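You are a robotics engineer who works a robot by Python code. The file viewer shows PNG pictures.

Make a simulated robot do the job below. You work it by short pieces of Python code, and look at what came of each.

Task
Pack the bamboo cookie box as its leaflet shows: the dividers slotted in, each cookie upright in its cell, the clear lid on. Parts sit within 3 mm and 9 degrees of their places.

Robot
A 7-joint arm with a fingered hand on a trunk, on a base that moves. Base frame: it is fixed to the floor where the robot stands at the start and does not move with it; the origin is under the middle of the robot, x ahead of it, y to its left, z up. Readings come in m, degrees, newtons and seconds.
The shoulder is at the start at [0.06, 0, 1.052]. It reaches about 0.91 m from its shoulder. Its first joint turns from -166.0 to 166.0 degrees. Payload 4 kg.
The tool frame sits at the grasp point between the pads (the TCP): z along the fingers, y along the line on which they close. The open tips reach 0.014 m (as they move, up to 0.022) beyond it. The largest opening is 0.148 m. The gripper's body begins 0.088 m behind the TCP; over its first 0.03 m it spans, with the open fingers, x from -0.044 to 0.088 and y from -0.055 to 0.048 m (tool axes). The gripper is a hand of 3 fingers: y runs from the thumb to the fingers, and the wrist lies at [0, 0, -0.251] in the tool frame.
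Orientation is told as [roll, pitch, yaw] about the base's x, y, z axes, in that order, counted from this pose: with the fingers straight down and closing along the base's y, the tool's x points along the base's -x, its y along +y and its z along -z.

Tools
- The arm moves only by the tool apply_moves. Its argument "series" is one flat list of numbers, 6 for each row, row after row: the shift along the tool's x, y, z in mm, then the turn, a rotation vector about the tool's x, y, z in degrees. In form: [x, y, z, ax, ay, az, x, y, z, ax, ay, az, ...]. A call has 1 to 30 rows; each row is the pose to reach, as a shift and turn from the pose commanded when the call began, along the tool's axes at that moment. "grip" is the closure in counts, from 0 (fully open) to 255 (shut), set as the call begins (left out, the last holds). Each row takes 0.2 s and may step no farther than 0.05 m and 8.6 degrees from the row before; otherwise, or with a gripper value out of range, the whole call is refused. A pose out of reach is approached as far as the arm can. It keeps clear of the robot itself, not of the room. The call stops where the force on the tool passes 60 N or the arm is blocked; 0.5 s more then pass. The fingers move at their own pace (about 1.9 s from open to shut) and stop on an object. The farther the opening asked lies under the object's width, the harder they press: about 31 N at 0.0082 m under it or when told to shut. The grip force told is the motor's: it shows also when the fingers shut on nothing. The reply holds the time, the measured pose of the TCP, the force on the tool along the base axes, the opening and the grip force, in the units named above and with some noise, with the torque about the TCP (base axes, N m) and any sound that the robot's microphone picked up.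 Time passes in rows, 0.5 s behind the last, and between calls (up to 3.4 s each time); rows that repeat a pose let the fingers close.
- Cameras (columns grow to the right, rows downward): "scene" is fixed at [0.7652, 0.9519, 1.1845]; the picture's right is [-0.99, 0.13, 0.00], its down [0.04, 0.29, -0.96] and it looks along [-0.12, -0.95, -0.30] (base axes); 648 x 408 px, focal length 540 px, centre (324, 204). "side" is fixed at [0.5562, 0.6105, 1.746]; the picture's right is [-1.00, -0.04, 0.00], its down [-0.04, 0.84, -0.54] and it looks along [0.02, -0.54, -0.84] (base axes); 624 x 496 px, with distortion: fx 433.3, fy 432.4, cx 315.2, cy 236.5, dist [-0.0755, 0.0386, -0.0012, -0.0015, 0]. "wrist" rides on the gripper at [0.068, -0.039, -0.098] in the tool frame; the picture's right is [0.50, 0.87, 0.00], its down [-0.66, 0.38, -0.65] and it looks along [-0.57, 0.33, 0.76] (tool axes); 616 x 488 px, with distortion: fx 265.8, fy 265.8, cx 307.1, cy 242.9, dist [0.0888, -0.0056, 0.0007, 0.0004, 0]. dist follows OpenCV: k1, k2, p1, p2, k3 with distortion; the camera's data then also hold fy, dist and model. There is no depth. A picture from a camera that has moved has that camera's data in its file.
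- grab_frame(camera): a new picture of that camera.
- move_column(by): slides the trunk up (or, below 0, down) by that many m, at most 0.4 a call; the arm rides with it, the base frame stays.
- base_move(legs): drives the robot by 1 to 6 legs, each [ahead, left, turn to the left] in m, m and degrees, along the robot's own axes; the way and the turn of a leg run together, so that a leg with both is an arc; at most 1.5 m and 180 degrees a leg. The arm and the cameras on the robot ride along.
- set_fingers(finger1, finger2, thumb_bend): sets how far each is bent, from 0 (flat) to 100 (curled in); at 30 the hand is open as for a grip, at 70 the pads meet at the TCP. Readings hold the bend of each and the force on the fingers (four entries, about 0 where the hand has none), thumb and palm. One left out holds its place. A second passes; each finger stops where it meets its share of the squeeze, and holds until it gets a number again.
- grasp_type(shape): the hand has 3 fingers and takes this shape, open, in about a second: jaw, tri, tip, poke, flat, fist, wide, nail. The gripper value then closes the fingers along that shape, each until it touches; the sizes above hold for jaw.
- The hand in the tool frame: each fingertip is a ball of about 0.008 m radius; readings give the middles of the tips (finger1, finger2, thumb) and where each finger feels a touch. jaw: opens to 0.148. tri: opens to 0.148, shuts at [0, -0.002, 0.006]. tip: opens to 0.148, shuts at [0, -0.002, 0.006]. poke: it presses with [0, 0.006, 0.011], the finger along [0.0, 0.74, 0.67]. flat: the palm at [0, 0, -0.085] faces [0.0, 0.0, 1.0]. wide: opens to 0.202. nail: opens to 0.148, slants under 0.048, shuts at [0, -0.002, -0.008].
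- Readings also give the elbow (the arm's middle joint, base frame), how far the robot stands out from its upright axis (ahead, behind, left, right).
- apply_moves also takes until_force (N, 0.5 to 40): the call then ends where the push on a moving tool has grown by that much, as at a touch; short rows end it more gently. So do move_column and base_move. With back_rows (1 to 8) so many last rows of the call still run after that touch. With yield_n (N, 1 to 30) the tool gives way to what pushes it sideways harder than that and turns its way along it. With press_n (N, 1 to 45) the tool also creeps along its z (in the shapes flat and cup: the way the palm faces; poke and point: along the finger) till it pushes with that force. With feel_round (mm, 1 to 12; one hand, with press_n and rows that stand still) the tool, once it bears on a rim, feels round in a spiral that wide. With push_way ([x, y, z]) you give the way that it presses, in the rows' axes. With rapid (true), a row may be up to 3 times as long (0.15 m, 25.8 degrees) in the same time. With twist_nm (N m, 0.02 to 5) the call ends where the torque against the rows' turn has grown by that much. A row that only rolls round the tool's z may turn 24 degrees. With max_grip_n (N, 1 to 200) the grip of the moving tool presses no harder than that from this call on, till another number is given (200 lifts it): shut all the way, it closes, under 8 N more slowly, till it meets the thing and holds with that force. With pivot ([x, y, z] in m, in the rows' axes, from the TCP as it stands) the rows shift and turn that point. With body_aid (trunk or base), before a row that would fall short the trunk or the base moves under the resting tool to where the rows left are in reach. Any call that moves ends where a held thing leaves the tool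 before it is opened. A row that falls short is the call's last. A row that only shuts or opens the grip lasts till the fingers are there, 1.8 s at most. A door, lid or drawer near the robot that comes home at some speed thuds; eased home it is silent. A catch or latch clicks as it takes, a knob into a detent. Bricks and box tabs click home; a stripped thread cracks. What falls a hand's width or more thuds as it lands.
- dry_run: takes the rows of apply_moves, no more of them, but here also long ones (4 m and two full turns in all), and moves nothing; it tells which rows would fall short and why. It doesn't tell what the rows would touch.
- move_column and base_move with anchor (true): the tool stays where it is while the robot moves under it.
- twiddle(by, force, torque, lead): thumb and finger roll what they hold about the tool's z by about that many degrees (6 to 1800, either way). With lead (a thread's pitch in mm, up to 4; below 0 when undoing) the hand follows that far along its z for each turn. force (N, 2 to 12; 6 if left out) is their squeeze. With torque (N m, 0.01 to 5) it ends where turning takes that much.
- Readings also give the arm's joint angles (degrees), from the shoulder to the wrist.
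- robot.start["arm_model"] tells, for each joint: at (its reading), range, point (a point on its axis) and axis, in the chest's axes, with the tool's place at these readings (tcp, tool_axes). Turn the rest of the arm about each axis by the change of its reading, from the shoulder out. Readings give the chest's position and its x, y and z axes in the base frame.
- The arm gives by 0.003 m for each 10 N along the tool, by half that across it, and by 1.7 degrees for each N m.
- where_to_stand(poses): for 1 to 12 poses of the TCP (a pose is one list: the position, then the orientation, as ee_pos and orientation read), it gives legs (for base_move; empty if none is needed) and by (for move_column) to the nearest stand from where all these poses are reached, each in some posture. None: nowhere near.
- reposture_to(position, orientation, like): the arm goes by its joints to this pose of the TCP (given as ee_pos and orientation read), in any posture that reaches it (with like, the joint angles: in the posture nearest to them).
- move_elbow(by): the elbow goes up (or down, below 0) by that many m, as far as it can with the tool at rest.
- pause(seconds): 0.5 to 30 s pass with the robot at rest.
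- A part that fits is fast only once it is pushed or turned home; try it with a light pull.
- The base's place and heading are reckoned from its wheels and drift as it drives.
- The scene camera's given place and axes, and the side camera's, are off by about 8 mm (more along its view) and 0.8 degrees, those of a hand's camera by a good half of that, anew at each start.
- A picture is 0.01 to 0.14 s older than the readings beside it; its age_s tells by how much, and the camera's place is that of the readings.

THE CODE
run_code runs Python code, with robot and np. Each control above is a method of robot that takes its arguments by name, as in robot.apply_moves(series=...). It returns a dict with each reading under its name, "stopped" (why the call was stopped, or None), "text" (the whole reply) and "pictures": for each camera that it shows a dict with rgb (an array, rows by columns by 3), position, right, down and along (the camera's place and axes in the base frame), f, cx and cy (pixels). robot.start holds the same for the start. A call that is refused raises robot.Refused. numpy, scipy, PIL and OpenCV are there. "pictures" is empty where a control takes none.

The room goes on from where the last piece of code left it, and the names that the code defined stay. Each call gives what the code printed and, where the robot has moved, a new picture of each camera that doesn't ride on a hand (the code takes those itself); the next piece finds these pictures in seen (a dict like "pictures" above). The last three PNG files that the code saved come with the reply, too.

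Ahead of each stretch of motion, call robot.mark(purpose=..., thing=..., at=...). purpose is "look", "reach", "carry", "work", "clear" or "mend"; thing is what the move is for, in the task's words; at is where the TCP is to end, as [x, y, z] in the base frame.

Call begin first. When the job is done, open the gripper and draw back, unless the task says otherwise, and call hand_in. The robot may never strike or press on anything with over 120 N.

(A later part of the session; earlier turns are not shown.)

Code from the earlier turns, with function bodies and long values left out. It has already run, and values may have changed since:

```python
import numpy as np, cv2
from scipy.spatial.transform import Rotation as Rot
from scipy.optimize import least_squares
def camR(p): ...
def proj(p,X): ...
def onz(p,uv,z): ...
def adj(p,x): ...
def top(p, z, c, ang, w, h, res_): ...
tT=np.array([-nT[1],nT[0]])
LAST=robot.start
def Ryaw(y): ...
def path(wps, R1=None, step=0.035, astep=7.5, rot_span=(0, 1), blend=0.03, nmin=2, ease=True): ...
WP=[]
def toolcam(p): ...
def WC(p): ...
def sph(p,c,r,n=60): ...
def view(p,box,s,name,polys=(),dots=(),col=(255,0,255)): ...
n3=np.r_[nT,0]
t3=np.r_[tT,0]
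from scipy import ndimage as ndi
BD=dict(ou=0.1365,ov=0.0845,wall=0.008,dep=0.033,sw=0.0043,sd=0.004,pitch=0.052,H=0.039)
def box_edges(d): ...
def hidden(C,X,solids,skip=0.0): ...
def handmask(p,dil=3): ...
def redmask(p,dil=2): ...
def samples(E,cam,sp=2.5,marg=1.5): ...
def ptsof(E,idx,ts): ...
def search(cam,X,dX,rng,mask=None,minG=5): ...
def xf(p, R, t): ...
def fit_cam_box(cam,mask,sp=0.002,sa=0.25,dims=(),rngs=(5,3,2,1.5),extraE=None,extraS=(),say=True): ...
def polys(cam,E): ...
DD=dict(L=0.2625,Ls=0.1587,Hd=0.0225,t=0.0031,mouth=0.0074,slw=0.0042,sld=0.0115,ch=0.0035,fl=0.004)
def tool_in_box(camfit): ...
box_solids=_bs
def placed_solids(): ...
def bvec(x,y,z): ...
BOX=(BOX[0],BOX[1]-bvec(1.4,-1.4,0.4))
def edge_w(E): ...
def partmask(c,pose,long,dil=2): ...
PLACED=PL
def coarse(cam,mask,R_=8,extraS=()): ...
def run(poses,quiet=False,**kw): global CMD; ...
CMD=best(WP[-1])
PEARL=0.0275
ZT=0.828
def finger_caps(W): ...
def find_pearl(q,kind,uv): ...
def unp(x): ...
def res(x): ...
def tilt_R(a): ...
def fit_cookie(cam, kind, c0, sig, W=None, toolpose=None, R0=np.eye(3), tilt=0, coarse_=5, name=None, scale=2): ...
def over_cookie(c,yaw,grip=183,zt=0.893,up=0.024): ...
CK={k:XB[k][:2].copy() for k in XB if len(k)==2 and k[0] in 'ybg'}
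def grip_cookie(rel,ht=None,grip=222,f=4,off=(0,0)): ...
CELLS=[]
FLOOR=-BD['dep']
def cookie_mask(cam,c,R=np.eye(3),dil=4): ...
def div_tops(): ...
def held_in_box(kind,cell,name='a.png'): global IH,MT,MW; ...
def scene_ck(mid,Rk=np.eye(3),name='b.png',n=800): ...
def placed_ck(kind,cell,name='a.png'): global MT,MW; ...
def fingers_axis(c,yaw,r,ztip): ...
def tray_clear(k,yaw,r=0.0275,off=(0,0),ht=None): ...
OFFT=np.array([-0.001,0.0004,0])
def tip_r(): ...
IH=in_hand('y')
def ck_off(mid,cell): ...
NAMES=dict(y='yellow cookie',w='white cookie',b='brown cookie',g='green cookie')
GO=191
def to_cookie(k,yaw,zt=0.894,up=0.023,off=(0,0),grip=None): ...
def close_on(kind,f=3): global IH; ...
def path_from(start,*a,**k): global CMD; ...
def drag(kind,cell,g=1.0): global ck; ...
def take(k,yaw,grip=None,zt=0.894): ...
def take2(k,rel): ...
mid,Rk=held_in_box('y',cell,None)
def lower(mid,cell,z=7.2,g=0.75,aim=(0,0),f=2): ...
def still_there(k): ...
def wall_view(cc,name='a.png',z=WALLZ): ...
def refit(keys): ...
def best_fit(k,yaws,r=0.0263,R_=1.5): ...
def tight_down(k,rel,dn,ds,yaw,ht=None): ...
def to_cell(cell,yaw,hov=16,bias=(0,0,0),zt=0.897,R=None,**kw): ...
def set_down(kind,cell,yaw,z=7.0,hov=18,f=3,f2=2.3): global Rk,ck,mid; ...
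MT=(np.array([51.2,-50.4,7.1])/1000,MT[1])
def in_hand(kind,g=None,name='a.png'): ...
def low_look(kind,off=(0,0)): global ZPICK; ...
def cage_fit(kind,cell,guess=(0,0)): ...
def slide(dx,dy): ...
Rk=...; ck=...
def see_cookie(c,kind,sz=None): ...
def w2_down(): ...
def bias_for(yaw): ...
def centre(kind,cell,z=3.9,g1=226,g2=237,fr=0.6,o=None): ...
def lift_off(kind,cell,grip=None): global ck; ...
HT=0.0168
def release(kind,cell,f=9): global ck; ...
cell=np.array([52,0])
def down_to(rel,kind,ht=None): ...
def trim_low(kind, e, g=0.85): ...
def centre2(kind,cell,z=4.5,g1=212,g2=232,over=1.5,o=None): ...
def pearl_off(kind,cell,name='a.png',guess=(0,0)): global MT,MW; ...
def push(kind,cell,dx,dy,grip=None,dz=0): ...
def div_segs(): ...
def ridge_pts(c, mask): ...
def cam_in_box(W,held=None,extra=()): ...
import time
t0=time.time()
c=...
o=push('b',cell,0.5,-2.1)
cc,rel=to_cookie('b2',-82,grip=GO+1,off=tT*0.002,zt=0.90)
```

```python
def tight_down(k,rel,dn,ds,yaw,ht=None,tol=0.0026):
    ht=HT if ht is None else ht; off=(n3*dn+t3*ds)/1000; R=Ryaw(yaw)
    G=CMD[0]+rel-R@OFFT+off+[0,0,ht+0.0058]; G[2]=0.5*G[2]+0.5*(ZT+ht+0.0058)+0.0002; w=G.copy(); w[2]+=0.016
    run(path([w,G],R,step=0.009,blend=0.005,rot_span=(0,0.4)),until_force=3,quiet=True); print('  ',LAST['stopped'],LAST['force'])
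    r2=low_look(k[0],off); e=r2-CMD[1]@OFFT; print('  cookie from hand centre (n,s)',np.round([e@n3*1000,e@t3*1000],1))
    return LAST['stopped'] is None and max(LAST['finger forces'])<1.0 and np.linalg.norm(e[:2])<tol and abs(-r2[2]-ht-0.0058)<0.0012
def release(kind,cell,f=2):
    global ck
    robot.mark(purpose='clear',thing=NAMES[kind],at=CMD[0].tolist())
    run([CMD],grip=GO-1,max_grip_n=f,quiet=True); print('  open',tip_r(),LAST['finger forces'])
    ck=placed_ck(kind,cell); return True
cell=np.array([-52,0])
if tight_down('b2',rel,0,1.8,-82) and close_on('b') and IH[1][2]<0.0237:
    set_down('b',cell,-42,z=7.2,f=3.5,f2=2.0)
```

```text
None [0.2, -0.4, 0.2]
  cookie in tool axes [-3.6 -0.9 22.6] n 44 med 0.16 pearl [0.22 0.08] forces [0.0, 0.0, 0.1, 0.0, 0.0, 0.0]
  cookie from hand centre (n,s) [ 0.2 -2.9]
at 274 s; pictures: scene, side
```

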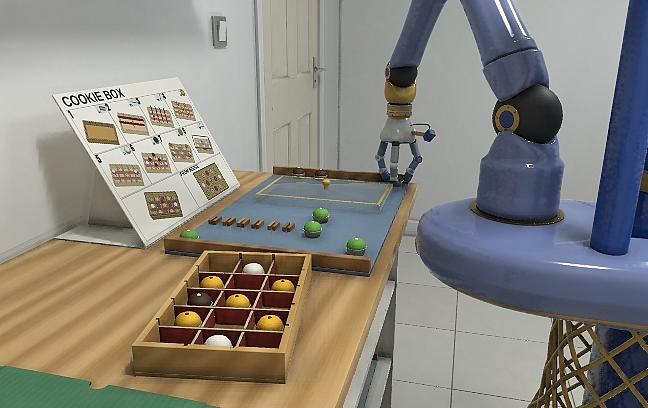

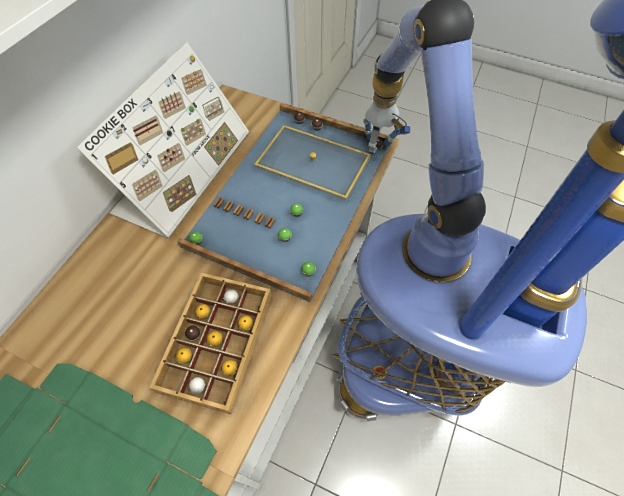

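```python
def close_on(kind,f=3,shift=(0,0,0)):
    global IH
    P0,Rc=CMD; run([(P0+np.array(shift),Rc)]*2,grip=212,max_grip_n=f,quiet=True); f=np.array(LAST['finger forces'])[[0,1,4]]
    print('  closed',tip_r(),f,LAST['gripper_width'],'tip z',np.array(LAST['fingertips'])[:,2])
    IH=in_hand(kind,name='c.png'); return f.min()>1.2
if close_on('b',shift=-t3*0.001) and IH[1][2]<0.0237 and np.degrees(np.arccos(-IH[0][2,2]))<4:
    set_down('b',cell,-42,z=7.2,f=3.5,f2=2.0)
```

```text
| ['touch: [[0.0141, 0.0083, 0.0071], [-0.0136, 0.0077, 0.0049], [-0.0009, -0.0158, 0.0073]]']
  closed [23.  22.4 22.5] [2.1 2.3 1.9] 0.0311 tip z [0.0058 0.0045 0.0048]
  in hand (tool axes) mid [-1.5  0.6  7. ] base 21.0 tilt [0.9 0.8] n 37 med 0.11 pearl [ 0.03 -0.05]
t 279.9 pos [0.7335, 0.3109, 0.8741] ori [-0.1, -0.2, -41.9] F [0.0, 0.6, -0.8] M [0.01, -0.02, -0.03] w 0.0296 gf 3.0 stop None
  | ['touch: [[0.0141, 0.0072, 0.0069], [-0.0139, 0.0101, 0.0065], [-0.001, -0.0158, 0.0074]]']
  in hand (tool axes) mid [-2.1  1.1  7.8] base 21.8 tilt [-1.1  1.6] n 27 med 0.10 pearl [-0.   -0.15]
  tool in box [-54.1   1.6  16. ] minus cmd [-2.  -0.7 -2. ] | cookie off [0.2 1.4] base z -5.8 tilt [-1.5  1.4] box n 1003 med 0.31 div n 49 med 0.30
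  | ['touch: [[0.0143, 0.0091, 0.0071], [-0.0151, 0.0079, 0.0062], [-0.0016, -0.0155, 0.0083]]']
   [21.6 22.3 21.6] [1.9, 2.5, 0.0, 0.1, 1.7, 0.0] None
  in hand (tool axes) mid [-2.4  0.9  8.7] base 22.7 tilt [-1.   0.7] n 25 med 0.11 pearl [ 0.   -0.14]
  tool in box [-53.8  -0.    6.3] minus cmd [-1.1 -1.2 -2. ] | cookie off [ 0.8 -0.5] base z -16.4 tilt [-1.2  0.5] box n 989 med 0.31 div n 77 med 0.40
  off [ 1.3 -0.5]
  | ['mean force: [-0.18, 0.17, 0.16]']
  open [27.2 27.7 28. ] [0.0, 0.2, 0.0, 0.0, 0.1, 0.0]
  placed off [ 5.2 -3.2] n 36 med 0.09 pearl [0.02 0.05] | tool [-53.9  -0.1   6.6] box n 931 med 0.31 div n 95 med 0.40
at 282 s; pictures: scene, side, c.png, b.png, a.png
```

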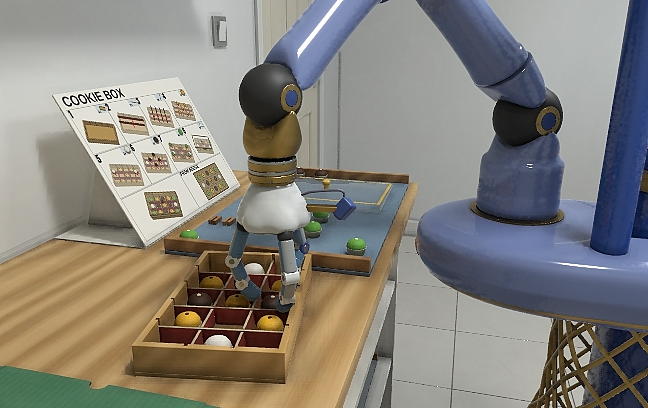

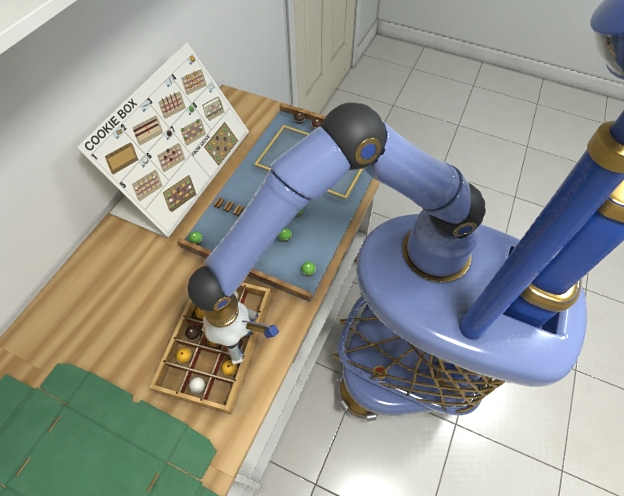

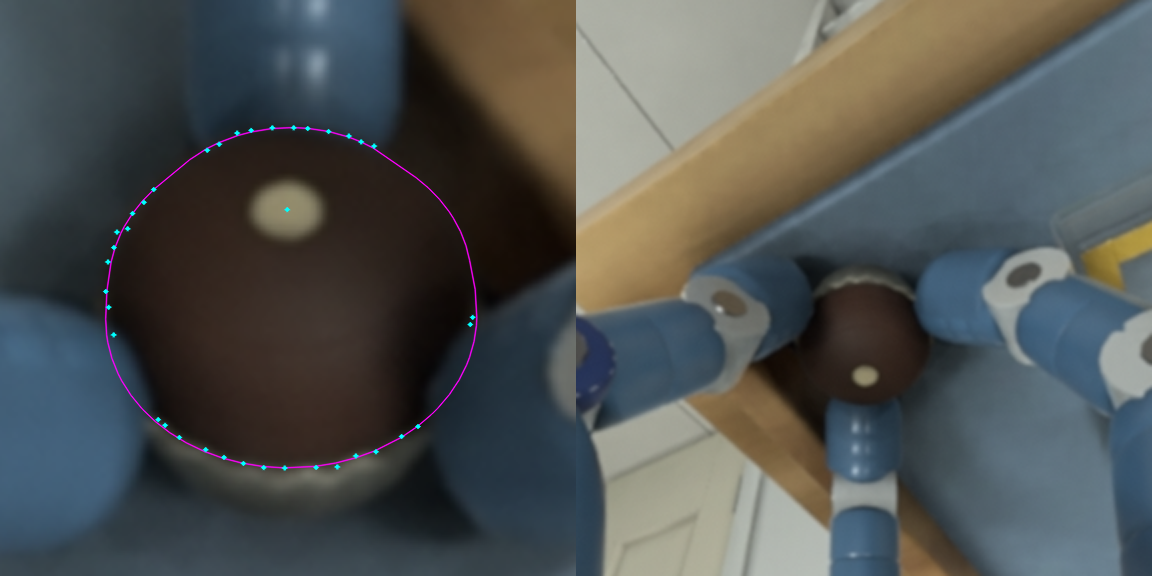

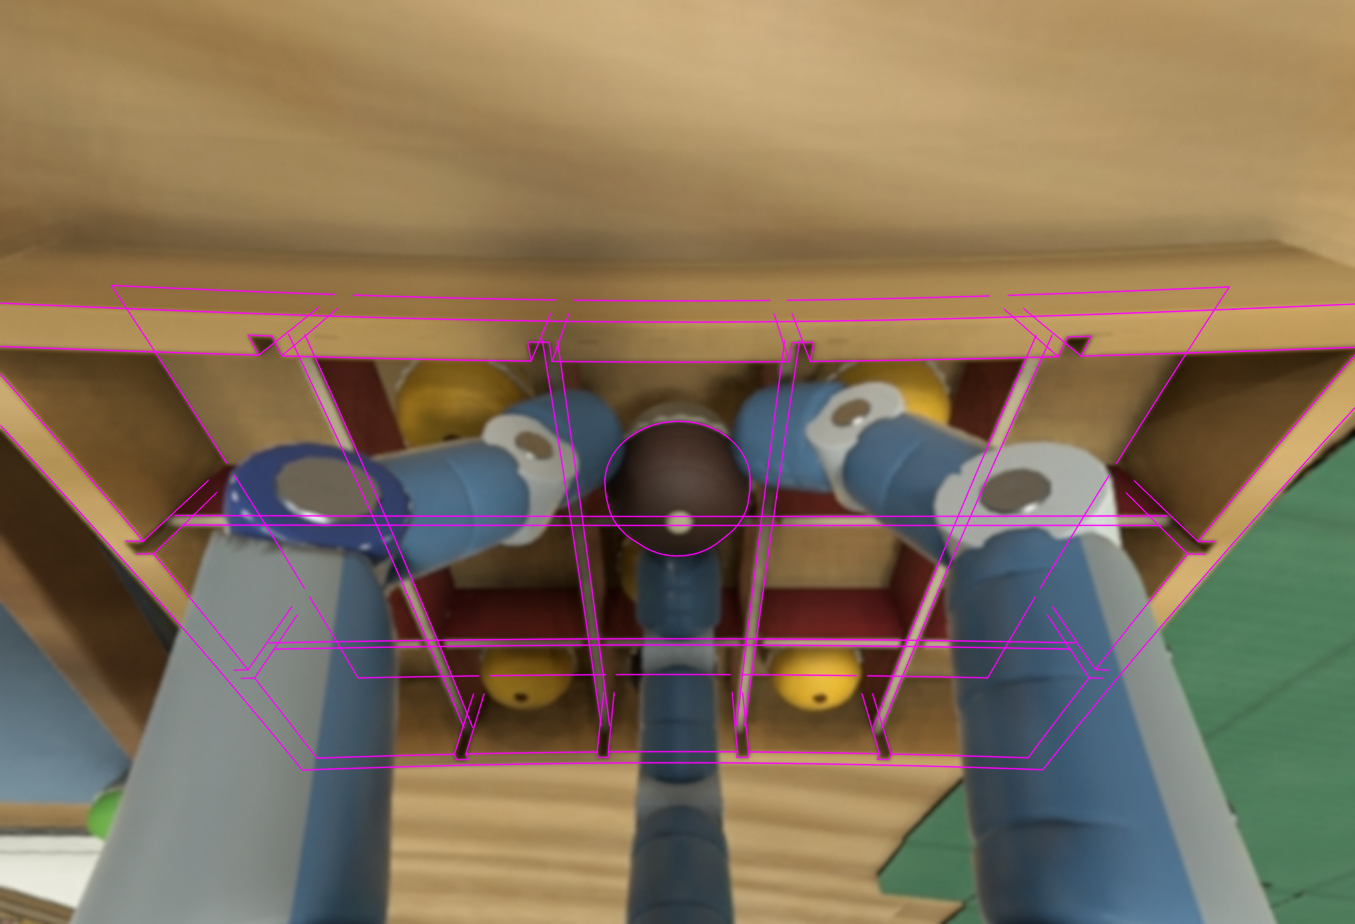

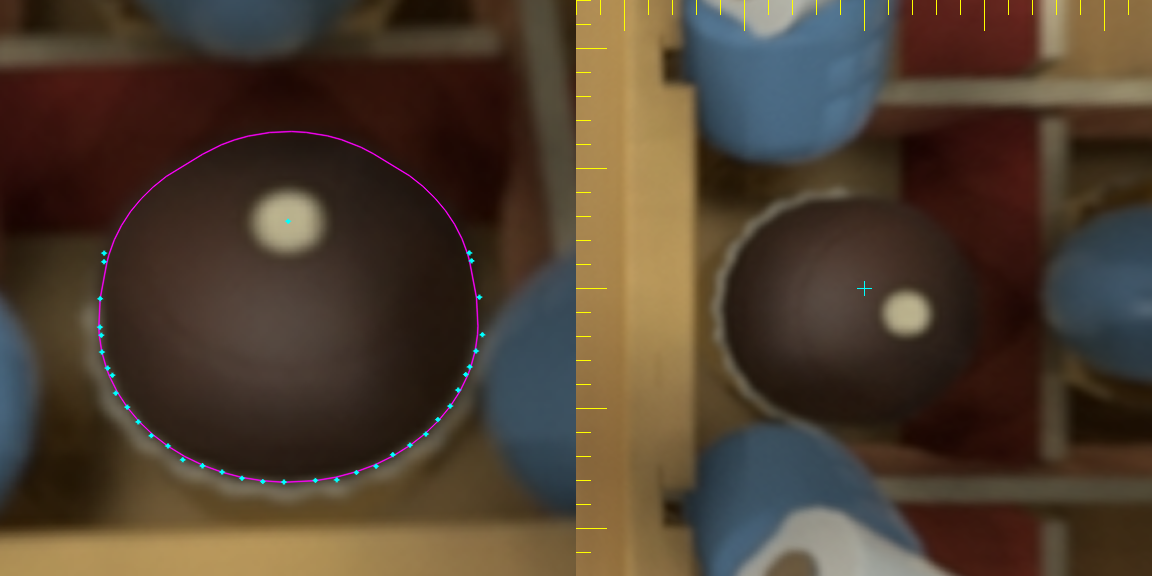

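```python
def fin_lim(hc,cell,r,Rt):
    # lowest tool height (mm, box frame) at which the fingers clear dividers and rim, hand centre hc from the cell's middle
    zs=[]
    for a in np.radians([30,150,270]):
        e=(Rt@np.array([np.cos(a),np.sin(a),0]))[:2]; p=hc+r*e
        for ax in(0,1):
            for sg in(-1,1):
                outer=abs(cell[ax]+sg*26)>(76 if ax==0 else 128); top_=0 if outer else -10.5
                d=24.3-sg*p[ax]; ce=sg*e[ax]; Rf=8.8
                zb=-99 if d>=Rf else np.sqrt(Rf**2-max(d,0)**2)
                if ce>0.05:
                    th=np.radians(np.interp(r,[8,22,35],[60,53,46])); ph=np.arctan2(np.cos(th),ce*np.sin(th))
                    if d>Rf*np.sin(ph): zb=(Rf-d*np.sin(ph))/np.cos(ph)
                zs.append(top_+zb+7.4)
    return max(zs)
def ring(kind,cell,o=None,fr=0.75,z=4.3,grip=226,over=0.5):
    o=ck[:2]*1000-cell if o is None else np.array(o,float); u=o/np.linalg.norm(o)
    tt,Rt=MT; hc=(tt+Rt@np.array([-0.0016,0.0002,0]))[:2]*1000-cell; z0=tt[2]*1000; r=74*(1-grip/255)+8
    A=fr*o; B=-over*u; zl=lambda h:max(z,fin_lim(h,cell,r,Rt)+0.2)
    pts=[((hc+A)/2,max(z0,zl(A))),(A,max(zl(A),(z0+zl(A))/2)),(A,zl(A))]+[(A+(B-A)*s,zl(A+(B-A)*s)) for s in(0.3,0.72,1)]
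    print('  plan',[(np.round(h,1).tolist(),round(zz,1)) for h,zz in pts])
    P0,Rc=CMD; rows=[(P0+bvec(*(h-hc),zz-z0),Rc) for h,zz in pts]
    robot.mark(purpose='mend',thing=NAMES[kind],at=rows[-1][0].tolist())
    run(rows,grip=grip,max_grip_n=9,quiet=True); print('  ',tip_r(),LAST['finger forces'])
    return pearl_off(kind,cell,'c.png')
print(fin_lim(np.zeros(2),cell,26.5,MT[1]),fin_lim(np.array([3.9,-2.4]),cell,16.4,MT[1]),fin_lim(np.zeros(2),cell,16.4,MT[1]))
o=ring('b',cell)
if np.linalg.norm(o)<1.6: lift_off('b',cell,216)
```

```text
6.463198498757212 4.738184105917437 2.170711824862349
  plan [([1.8, -1.5], np.float64(6.6)), ([3.9, -2.4], np.float64(5.8)), ([3.9, -2.4], np.float64(5.0)), ([2.6, -1.6], 4.3), ([0.8, -0.5], 4.3), ([-0.4, 0.3], 4.3)]
   [15.8 16.  17.2] [0.0, 0.1, 0.0, 0.0, 0.1, 0.1]
  pearl [ 2.  -2.4] tool [-54.    0.3   4.7] box n 961 med 0.32 div n 80 med 0.30
at 283 s; pictures: scene, side, c.png
```

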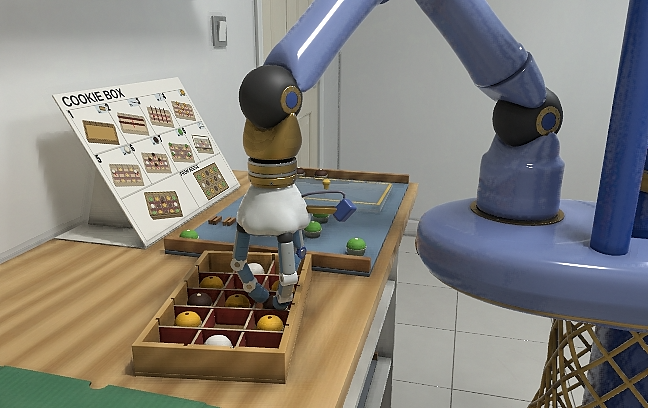

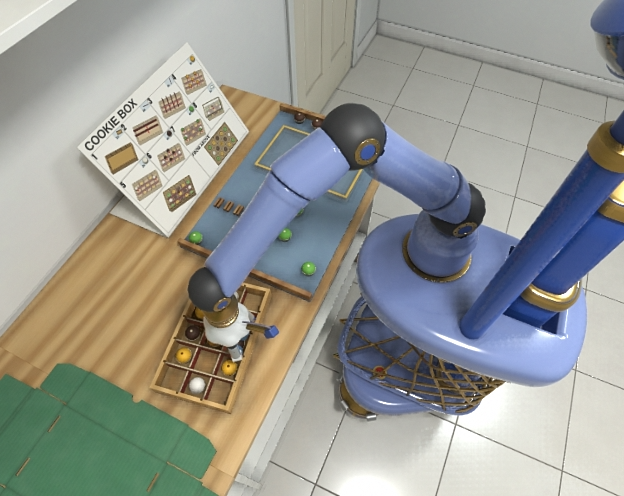

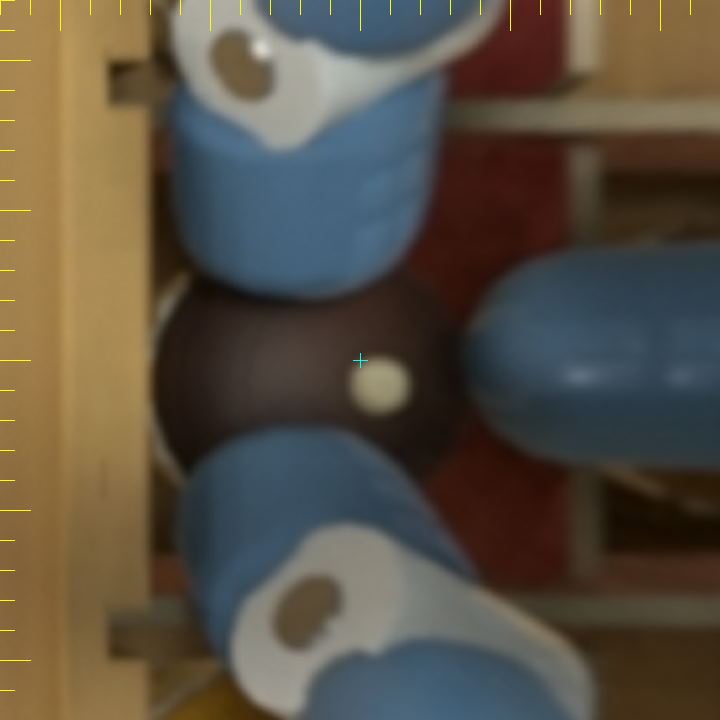

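```python
o=push('b',cell,-1.9,2.3)
if np.linalg.norm(o)<1.6: lift_off('b',cell,216)
```

```text
[15.8 17.  17.2] [0.0, 0.1, 0.0, 0.0, 0.2, 0.0]
  pearl [ 1.5 -1.4] tool [-55.4   3.1   5. ] box n 956 med 0.31 div n 80 med 0.25
at 284 s; pictures: scene, side, c.png
```

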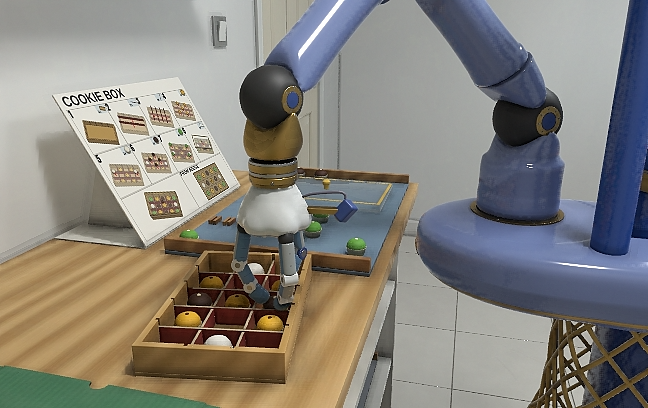

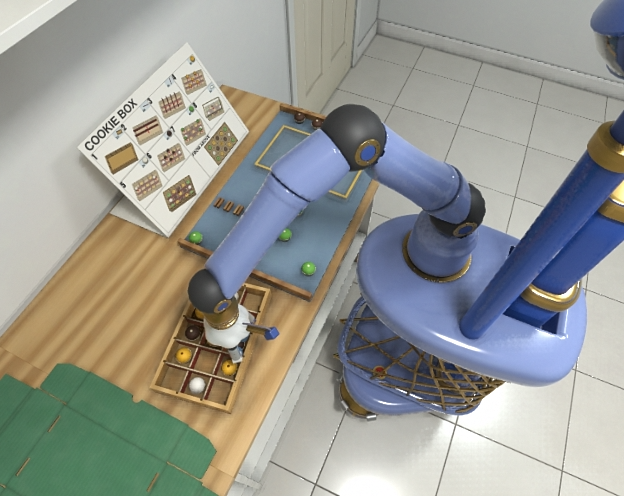

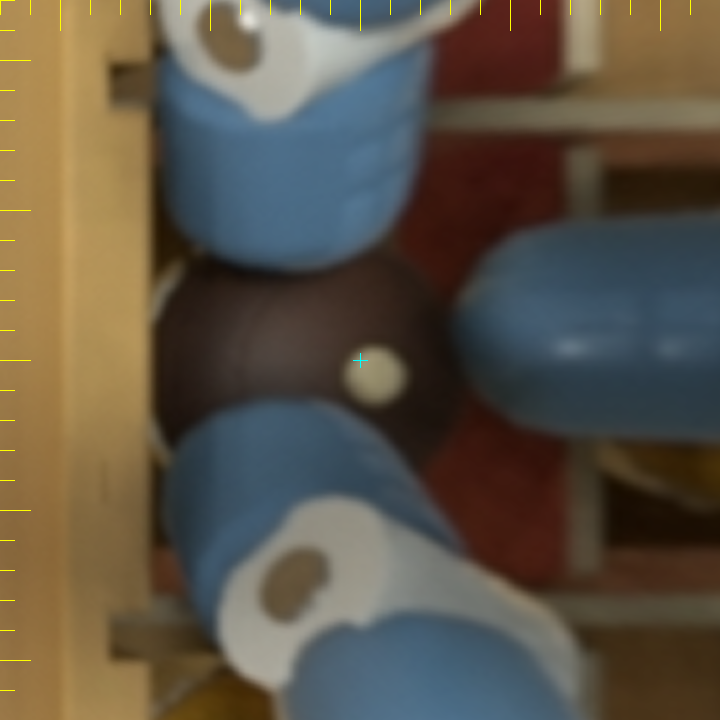

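```python
o=push('b',cell,-1.5,1.3)
if np.linalg.norm(o)<1.7: lift_off('b',cell,216)
```

```text
| ['touch: [-, -, [-0.0012, -0.0138, 0.0132]]']
   [15.8 17.7 17.2] [0.1, 0.3, 0.1, 0.0, 0.3, 0.1]
  pearl [-0.2 -1.2] tool [-57.3   3.3   4.8] box n 939 med 0.34 div n 72 med 0.30
  placed off [-0.2 -1.3] n 32 med 0.11 pearl [ 0.   -0.04] | tool [-57.2   4.5  28.5] box n 981 med 0.24 div n 48 med 0.15
at 286 s; pictures: scene, side, c.png, a.png
```

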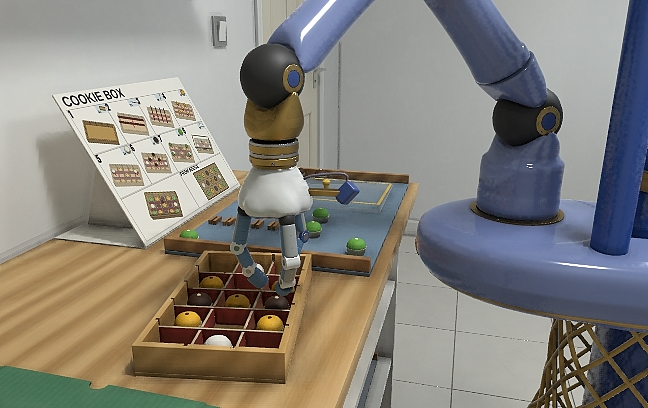

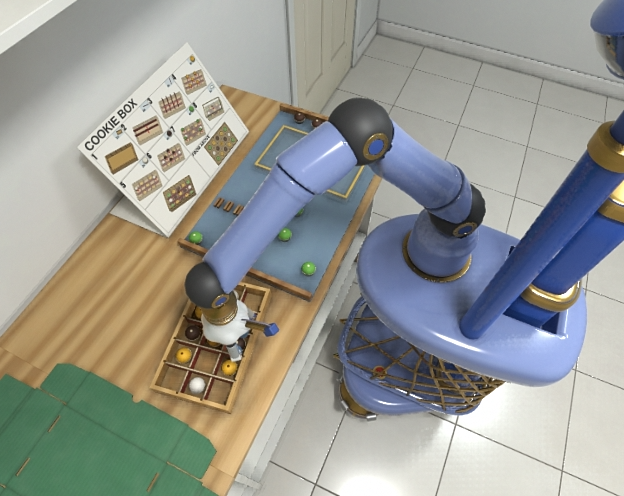

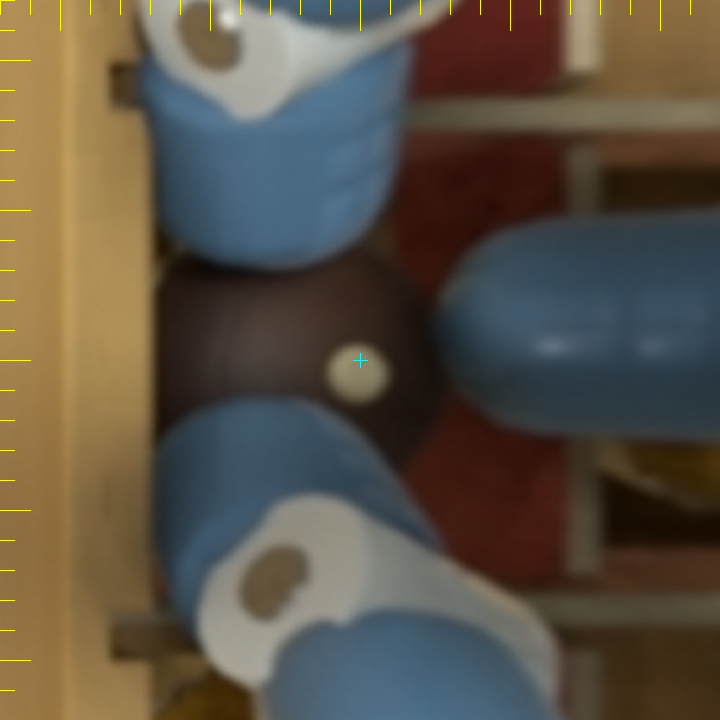

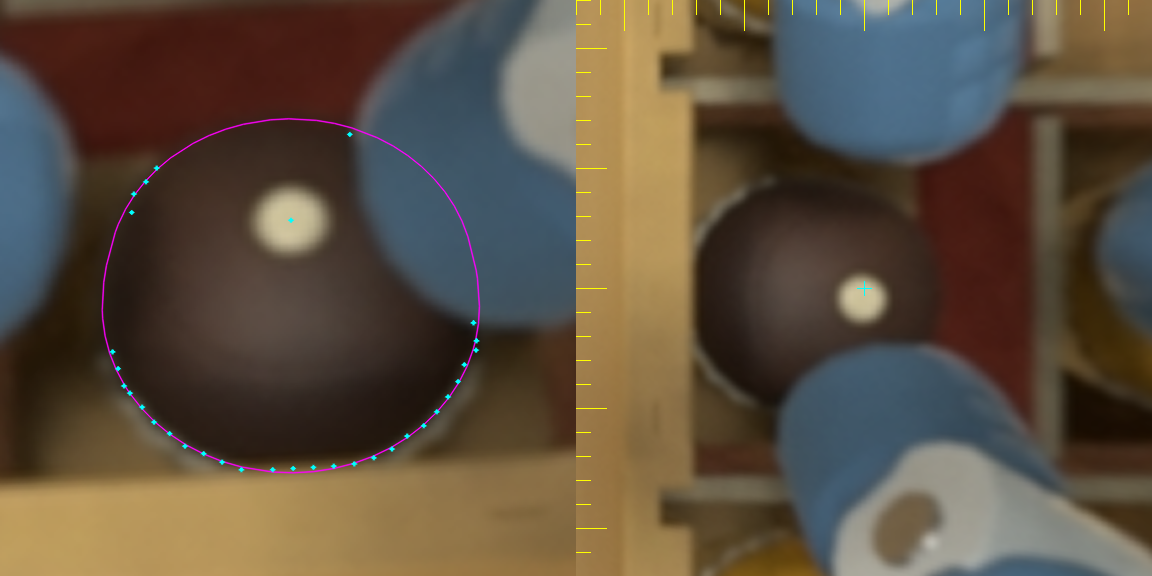

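```python
CELLS.append(('b',-52,0)); CK.pop('b2'); CK['b3']=CK['b3']+[0,-0.004]; still_there('b3')
cc,rel=to_cookie('b3',-82,grip=GO+2,off=tT*0.002,zt=0.90)
wall_view(cc)
```

```text
side cam b3 [-1.8  3.9] n 19 med 0.46 pearl [ 0.14 -0.06]
t 290.9 pos [0.5903, -0.3754, 0.8723] ori [-0.1, 0.1, -81.9] F [-0.5, 0.5, 0.3] M [-0.05, -0.01, -0.02] w 0.0346 gf 0.1 stop None
  cookie [ 0.5901 -0.3785  0.8283] from tool [  0.   -2.9 -44.2] tool-cmd [-0.3  0.3 -1.1] n 41 med 0.11 pearl [ 0.06 -0.02]
at 291 s; pictures: scene, side, d.png, a.png
```

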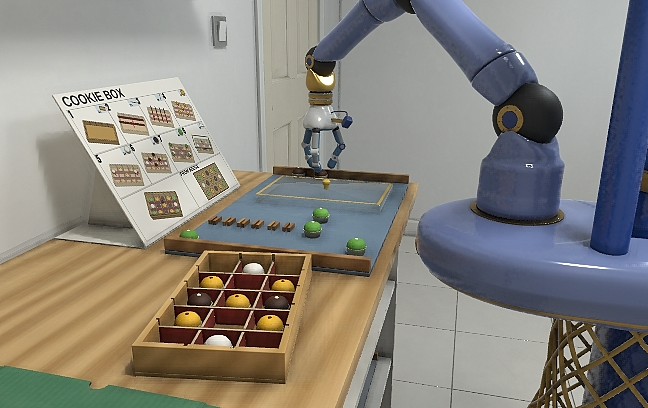

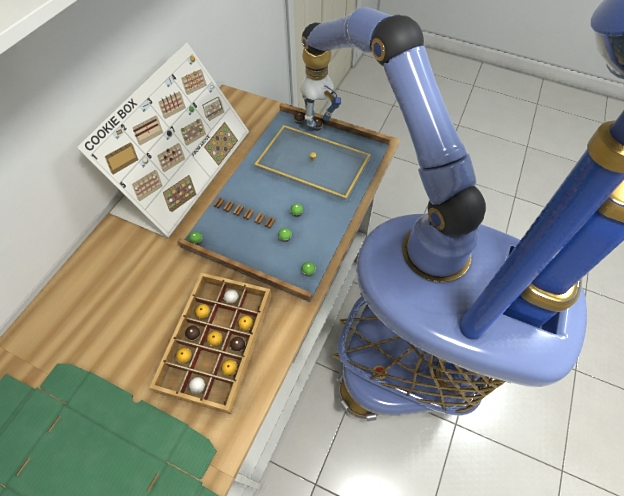

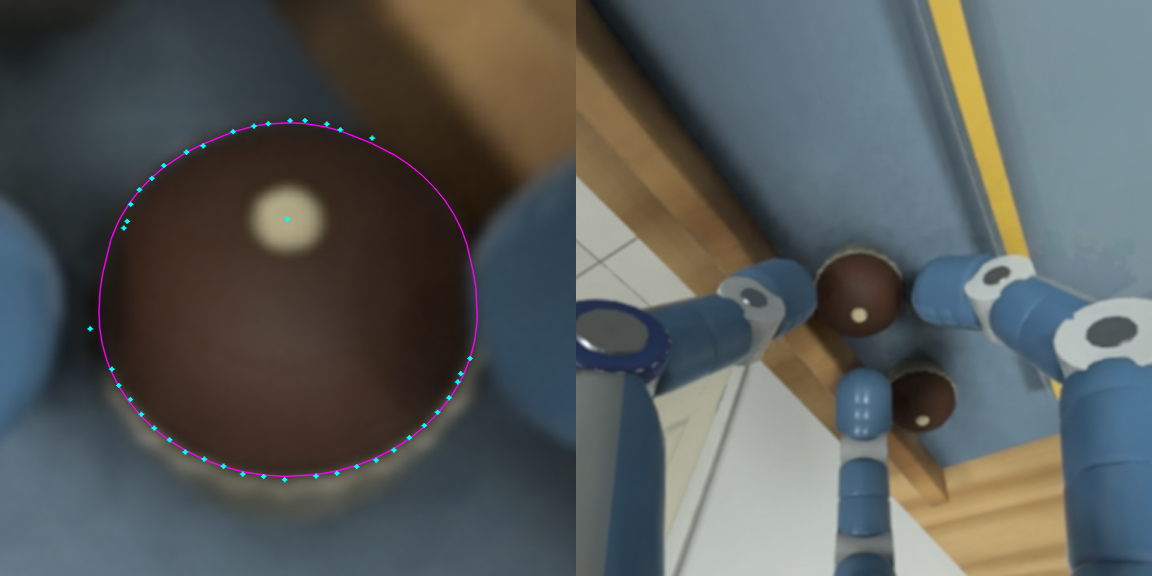

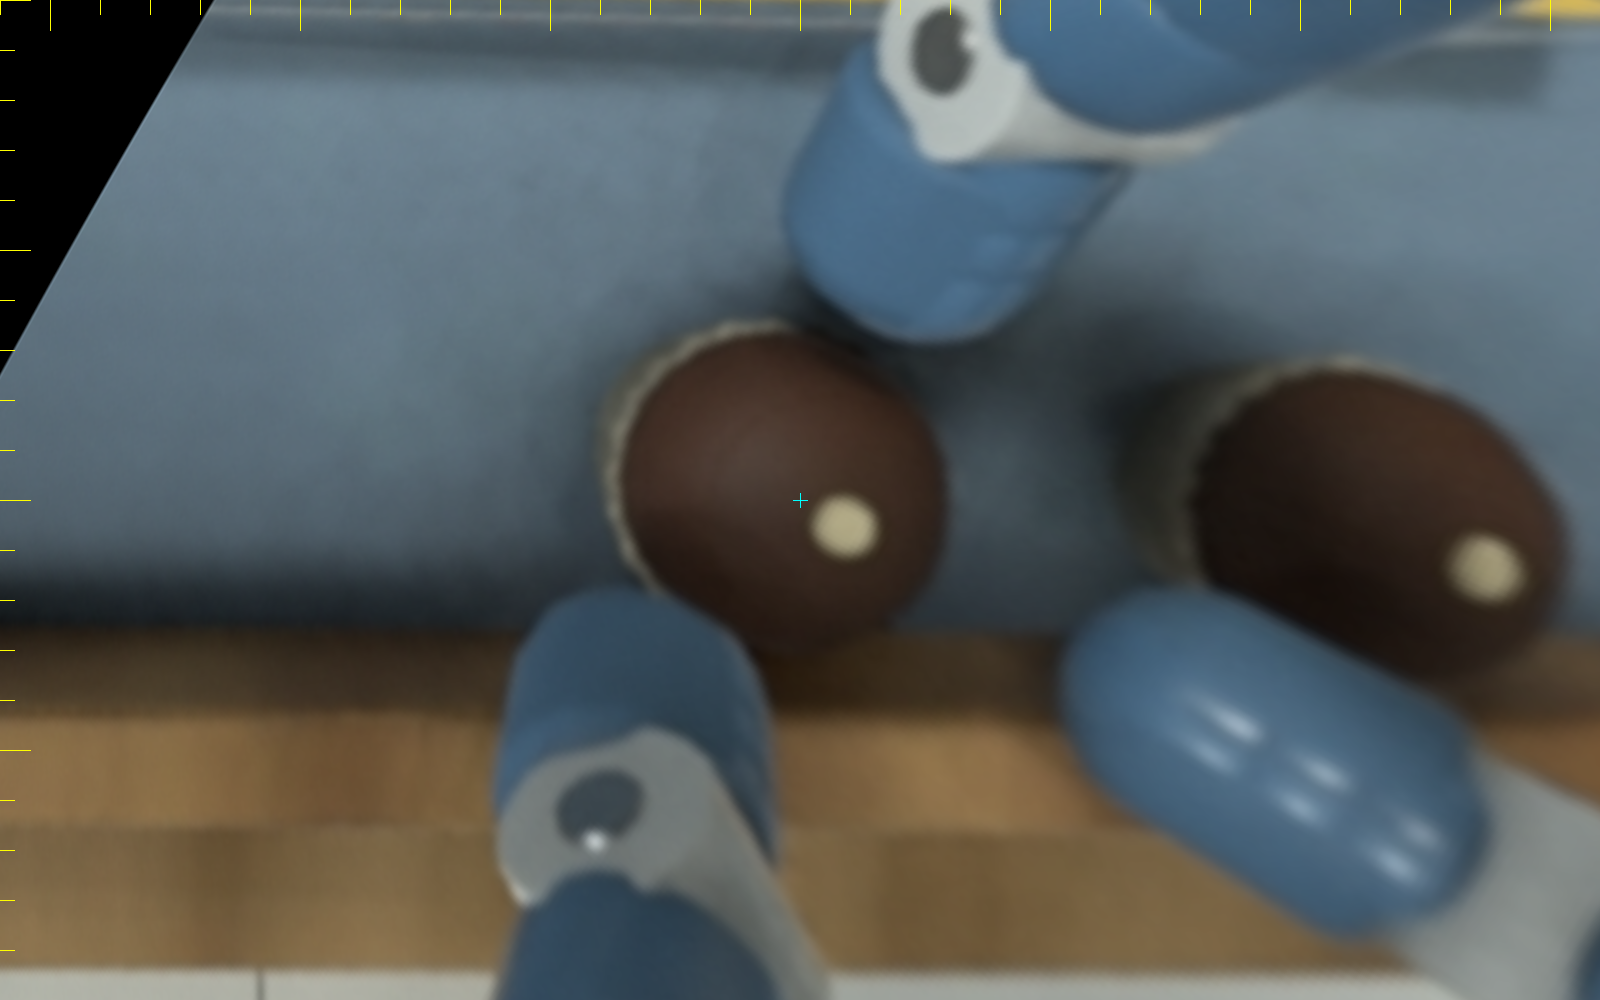

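```python
def set_down(kind,cell,yaw,z=7.4,hov=18,f=3.5,f2=2.0,lead=1.5,aim=None):
    global mid,Rk,ck
    if aim is None: aim=lead*(BOX[0].T@Ryaw(yaw)@[0.866,0.5,0])[:2]
    aim=np.array(aim,float)
    robot.mark(purpose='carry',thing=NAMES[kind],at=(BOX[1]+bvec(*cell,z)).tolist())
    to_cell(cell+aim,yaw,hov=max(hov,z+10),bias=bias_for(yaw),max_grip_n=f,quiet=True); assert LAST['stopped'] is None
    mid,Rk=held_in_box(kind,cell,'b.png'); o=ck_off(mid,cell)
    if np.abs(o).max()>7 or np.degrees(np.arccos(Rk[2,2]))>5.5: print('CHECK'); return False
    lower(mid,cell,z,f=f2,aim=aim)
    if LAST['stopped']: print('CHECK'); return False
    mid,Rk=held_in_box(kind,cell,None); o=ck_off(mid,cell); print('  off',np.round(o,1),'aim',np.round(aim,1))
    if np.linalg.norm(o-aim)>2.0: print('CHECK'); return False
    return release(kind,cell)
def good_grip(): return IH[1][2]<0.0237 and np.degrees(np.arccos(-IH[0][2,2]))<4.5
cell=np.array([0,52])
if tight_down('b3',rel,0,2.8,-82,ht=0.017,tol=0.0038) and close_on('b',shift=-t3*0.001) and good_grip():
    set_down('b',cell,-87)
```

```text
| ['touch: [-, [-0.0352, 0.014, 0.0006], -]']
   None [-0.3, 1.0, 1.4]
  cookie in tool axes [-3.5 -0.5 23.4] n 46 med 0.13 pearl [-0.04 -0.06] forces [0.1, 1.0, 0.0, 0.0, 0.1, 0.1]
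  cookie from hand centre (n,s) [ 0.5 -2.7]
at 292 s; pictures: scene, side
```

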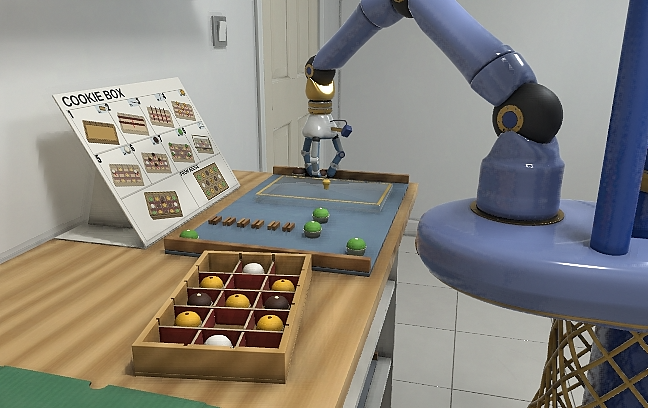

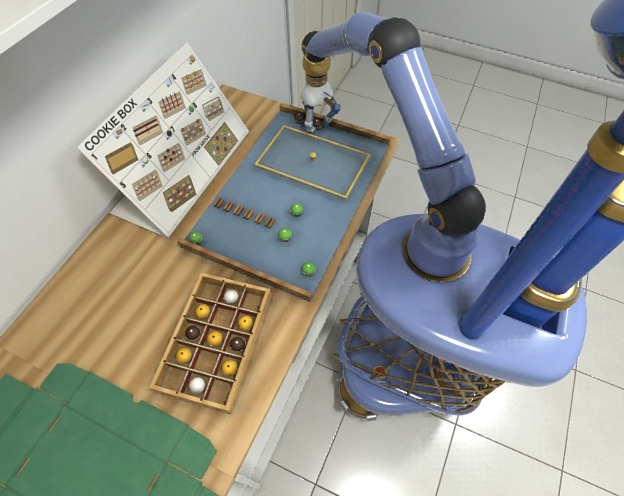

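```python
if close_on('b',shift=(0,0,-0.001)) and good_grip():
    set_down('b',cell,-87)
```

```text
| ['touch: [[0.0137, 0.0074, 0.0071], [-0.0137, 0.0081, 0.0067], [-0.0014, -0.0157, 0.0071]]']
  closed [22.2 23.  22.1] [1.8 3.1 3.2] 0.0292 tip z [0.0056 0.0061 0.0057]
  in hand (tool axes) mid [-2.2  0.5  7.7] base 21.7 tilt [ 0.5 -0.3] n 35 med 0.11 pearl [ 0.02 -0.07]
  | ['touch: [[0.014, 0.0078, 0.0065], [-0.0149, 0.0086, 0.007], [-0.0002, -0.0164, 0.0072]]']
  in hand (tool axes) mid [-2.1  1.3  8.6] base 22.6 tilt [-0.3 -0.4] n 36 med 0.13 pearl [ 0.02 -0.09]
  tool in box [-0.7 55.4 16.9] minus cmd [-0.2 -0.9 -1.1] | cookie off [1.1 1.7] base z -5.7 tilt [-0.3 -0.3] box n 1102 med 0.34 div n 85 med 0.41
  | ['touch: [[0.0136, 0.0079, 0.0076], [-0.0143, 0.0093, 0.0063], [-0.0003, -0.016, 0.0069]]']
   [23.2 22.8 22.1] [1.3, 3.5, 0.0, 0.0, 3.1, 0.0] None
  in hand (tool axes) mid [-1.8  1.   8.1] base 22.1 tilt [0.1 1.6] n 29 med 0.15 pearl [ 0.01 -0.13]
  tool in box [-2.  56.3  5.9] minus cmd [-0.6 -0.1 -2.3] | cookie off [-0.5  2.7] base z -16.2 tilt [-0.3  1.6] box n 1163 med 0.37 div n 83 med 0.41
  off [-0.1  2.4] aim [0.4 1.5]
  | ['mean force: [0.09, 0.03, -0.12]']
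  open [26.7 25.9 26. ] [0.0, 0.0, 0.0, 0.0, 0.2, 0.0]
  placed off [-3.9  4.3] n 7 med 0.70 pearl [0.02 0.  ] | tool [-2.  56.3  6.2] box n 1139 med 0.40 div n 104 med 0.50
at 301 s; pictures: scene, side, c.png, b.png, a.png
```

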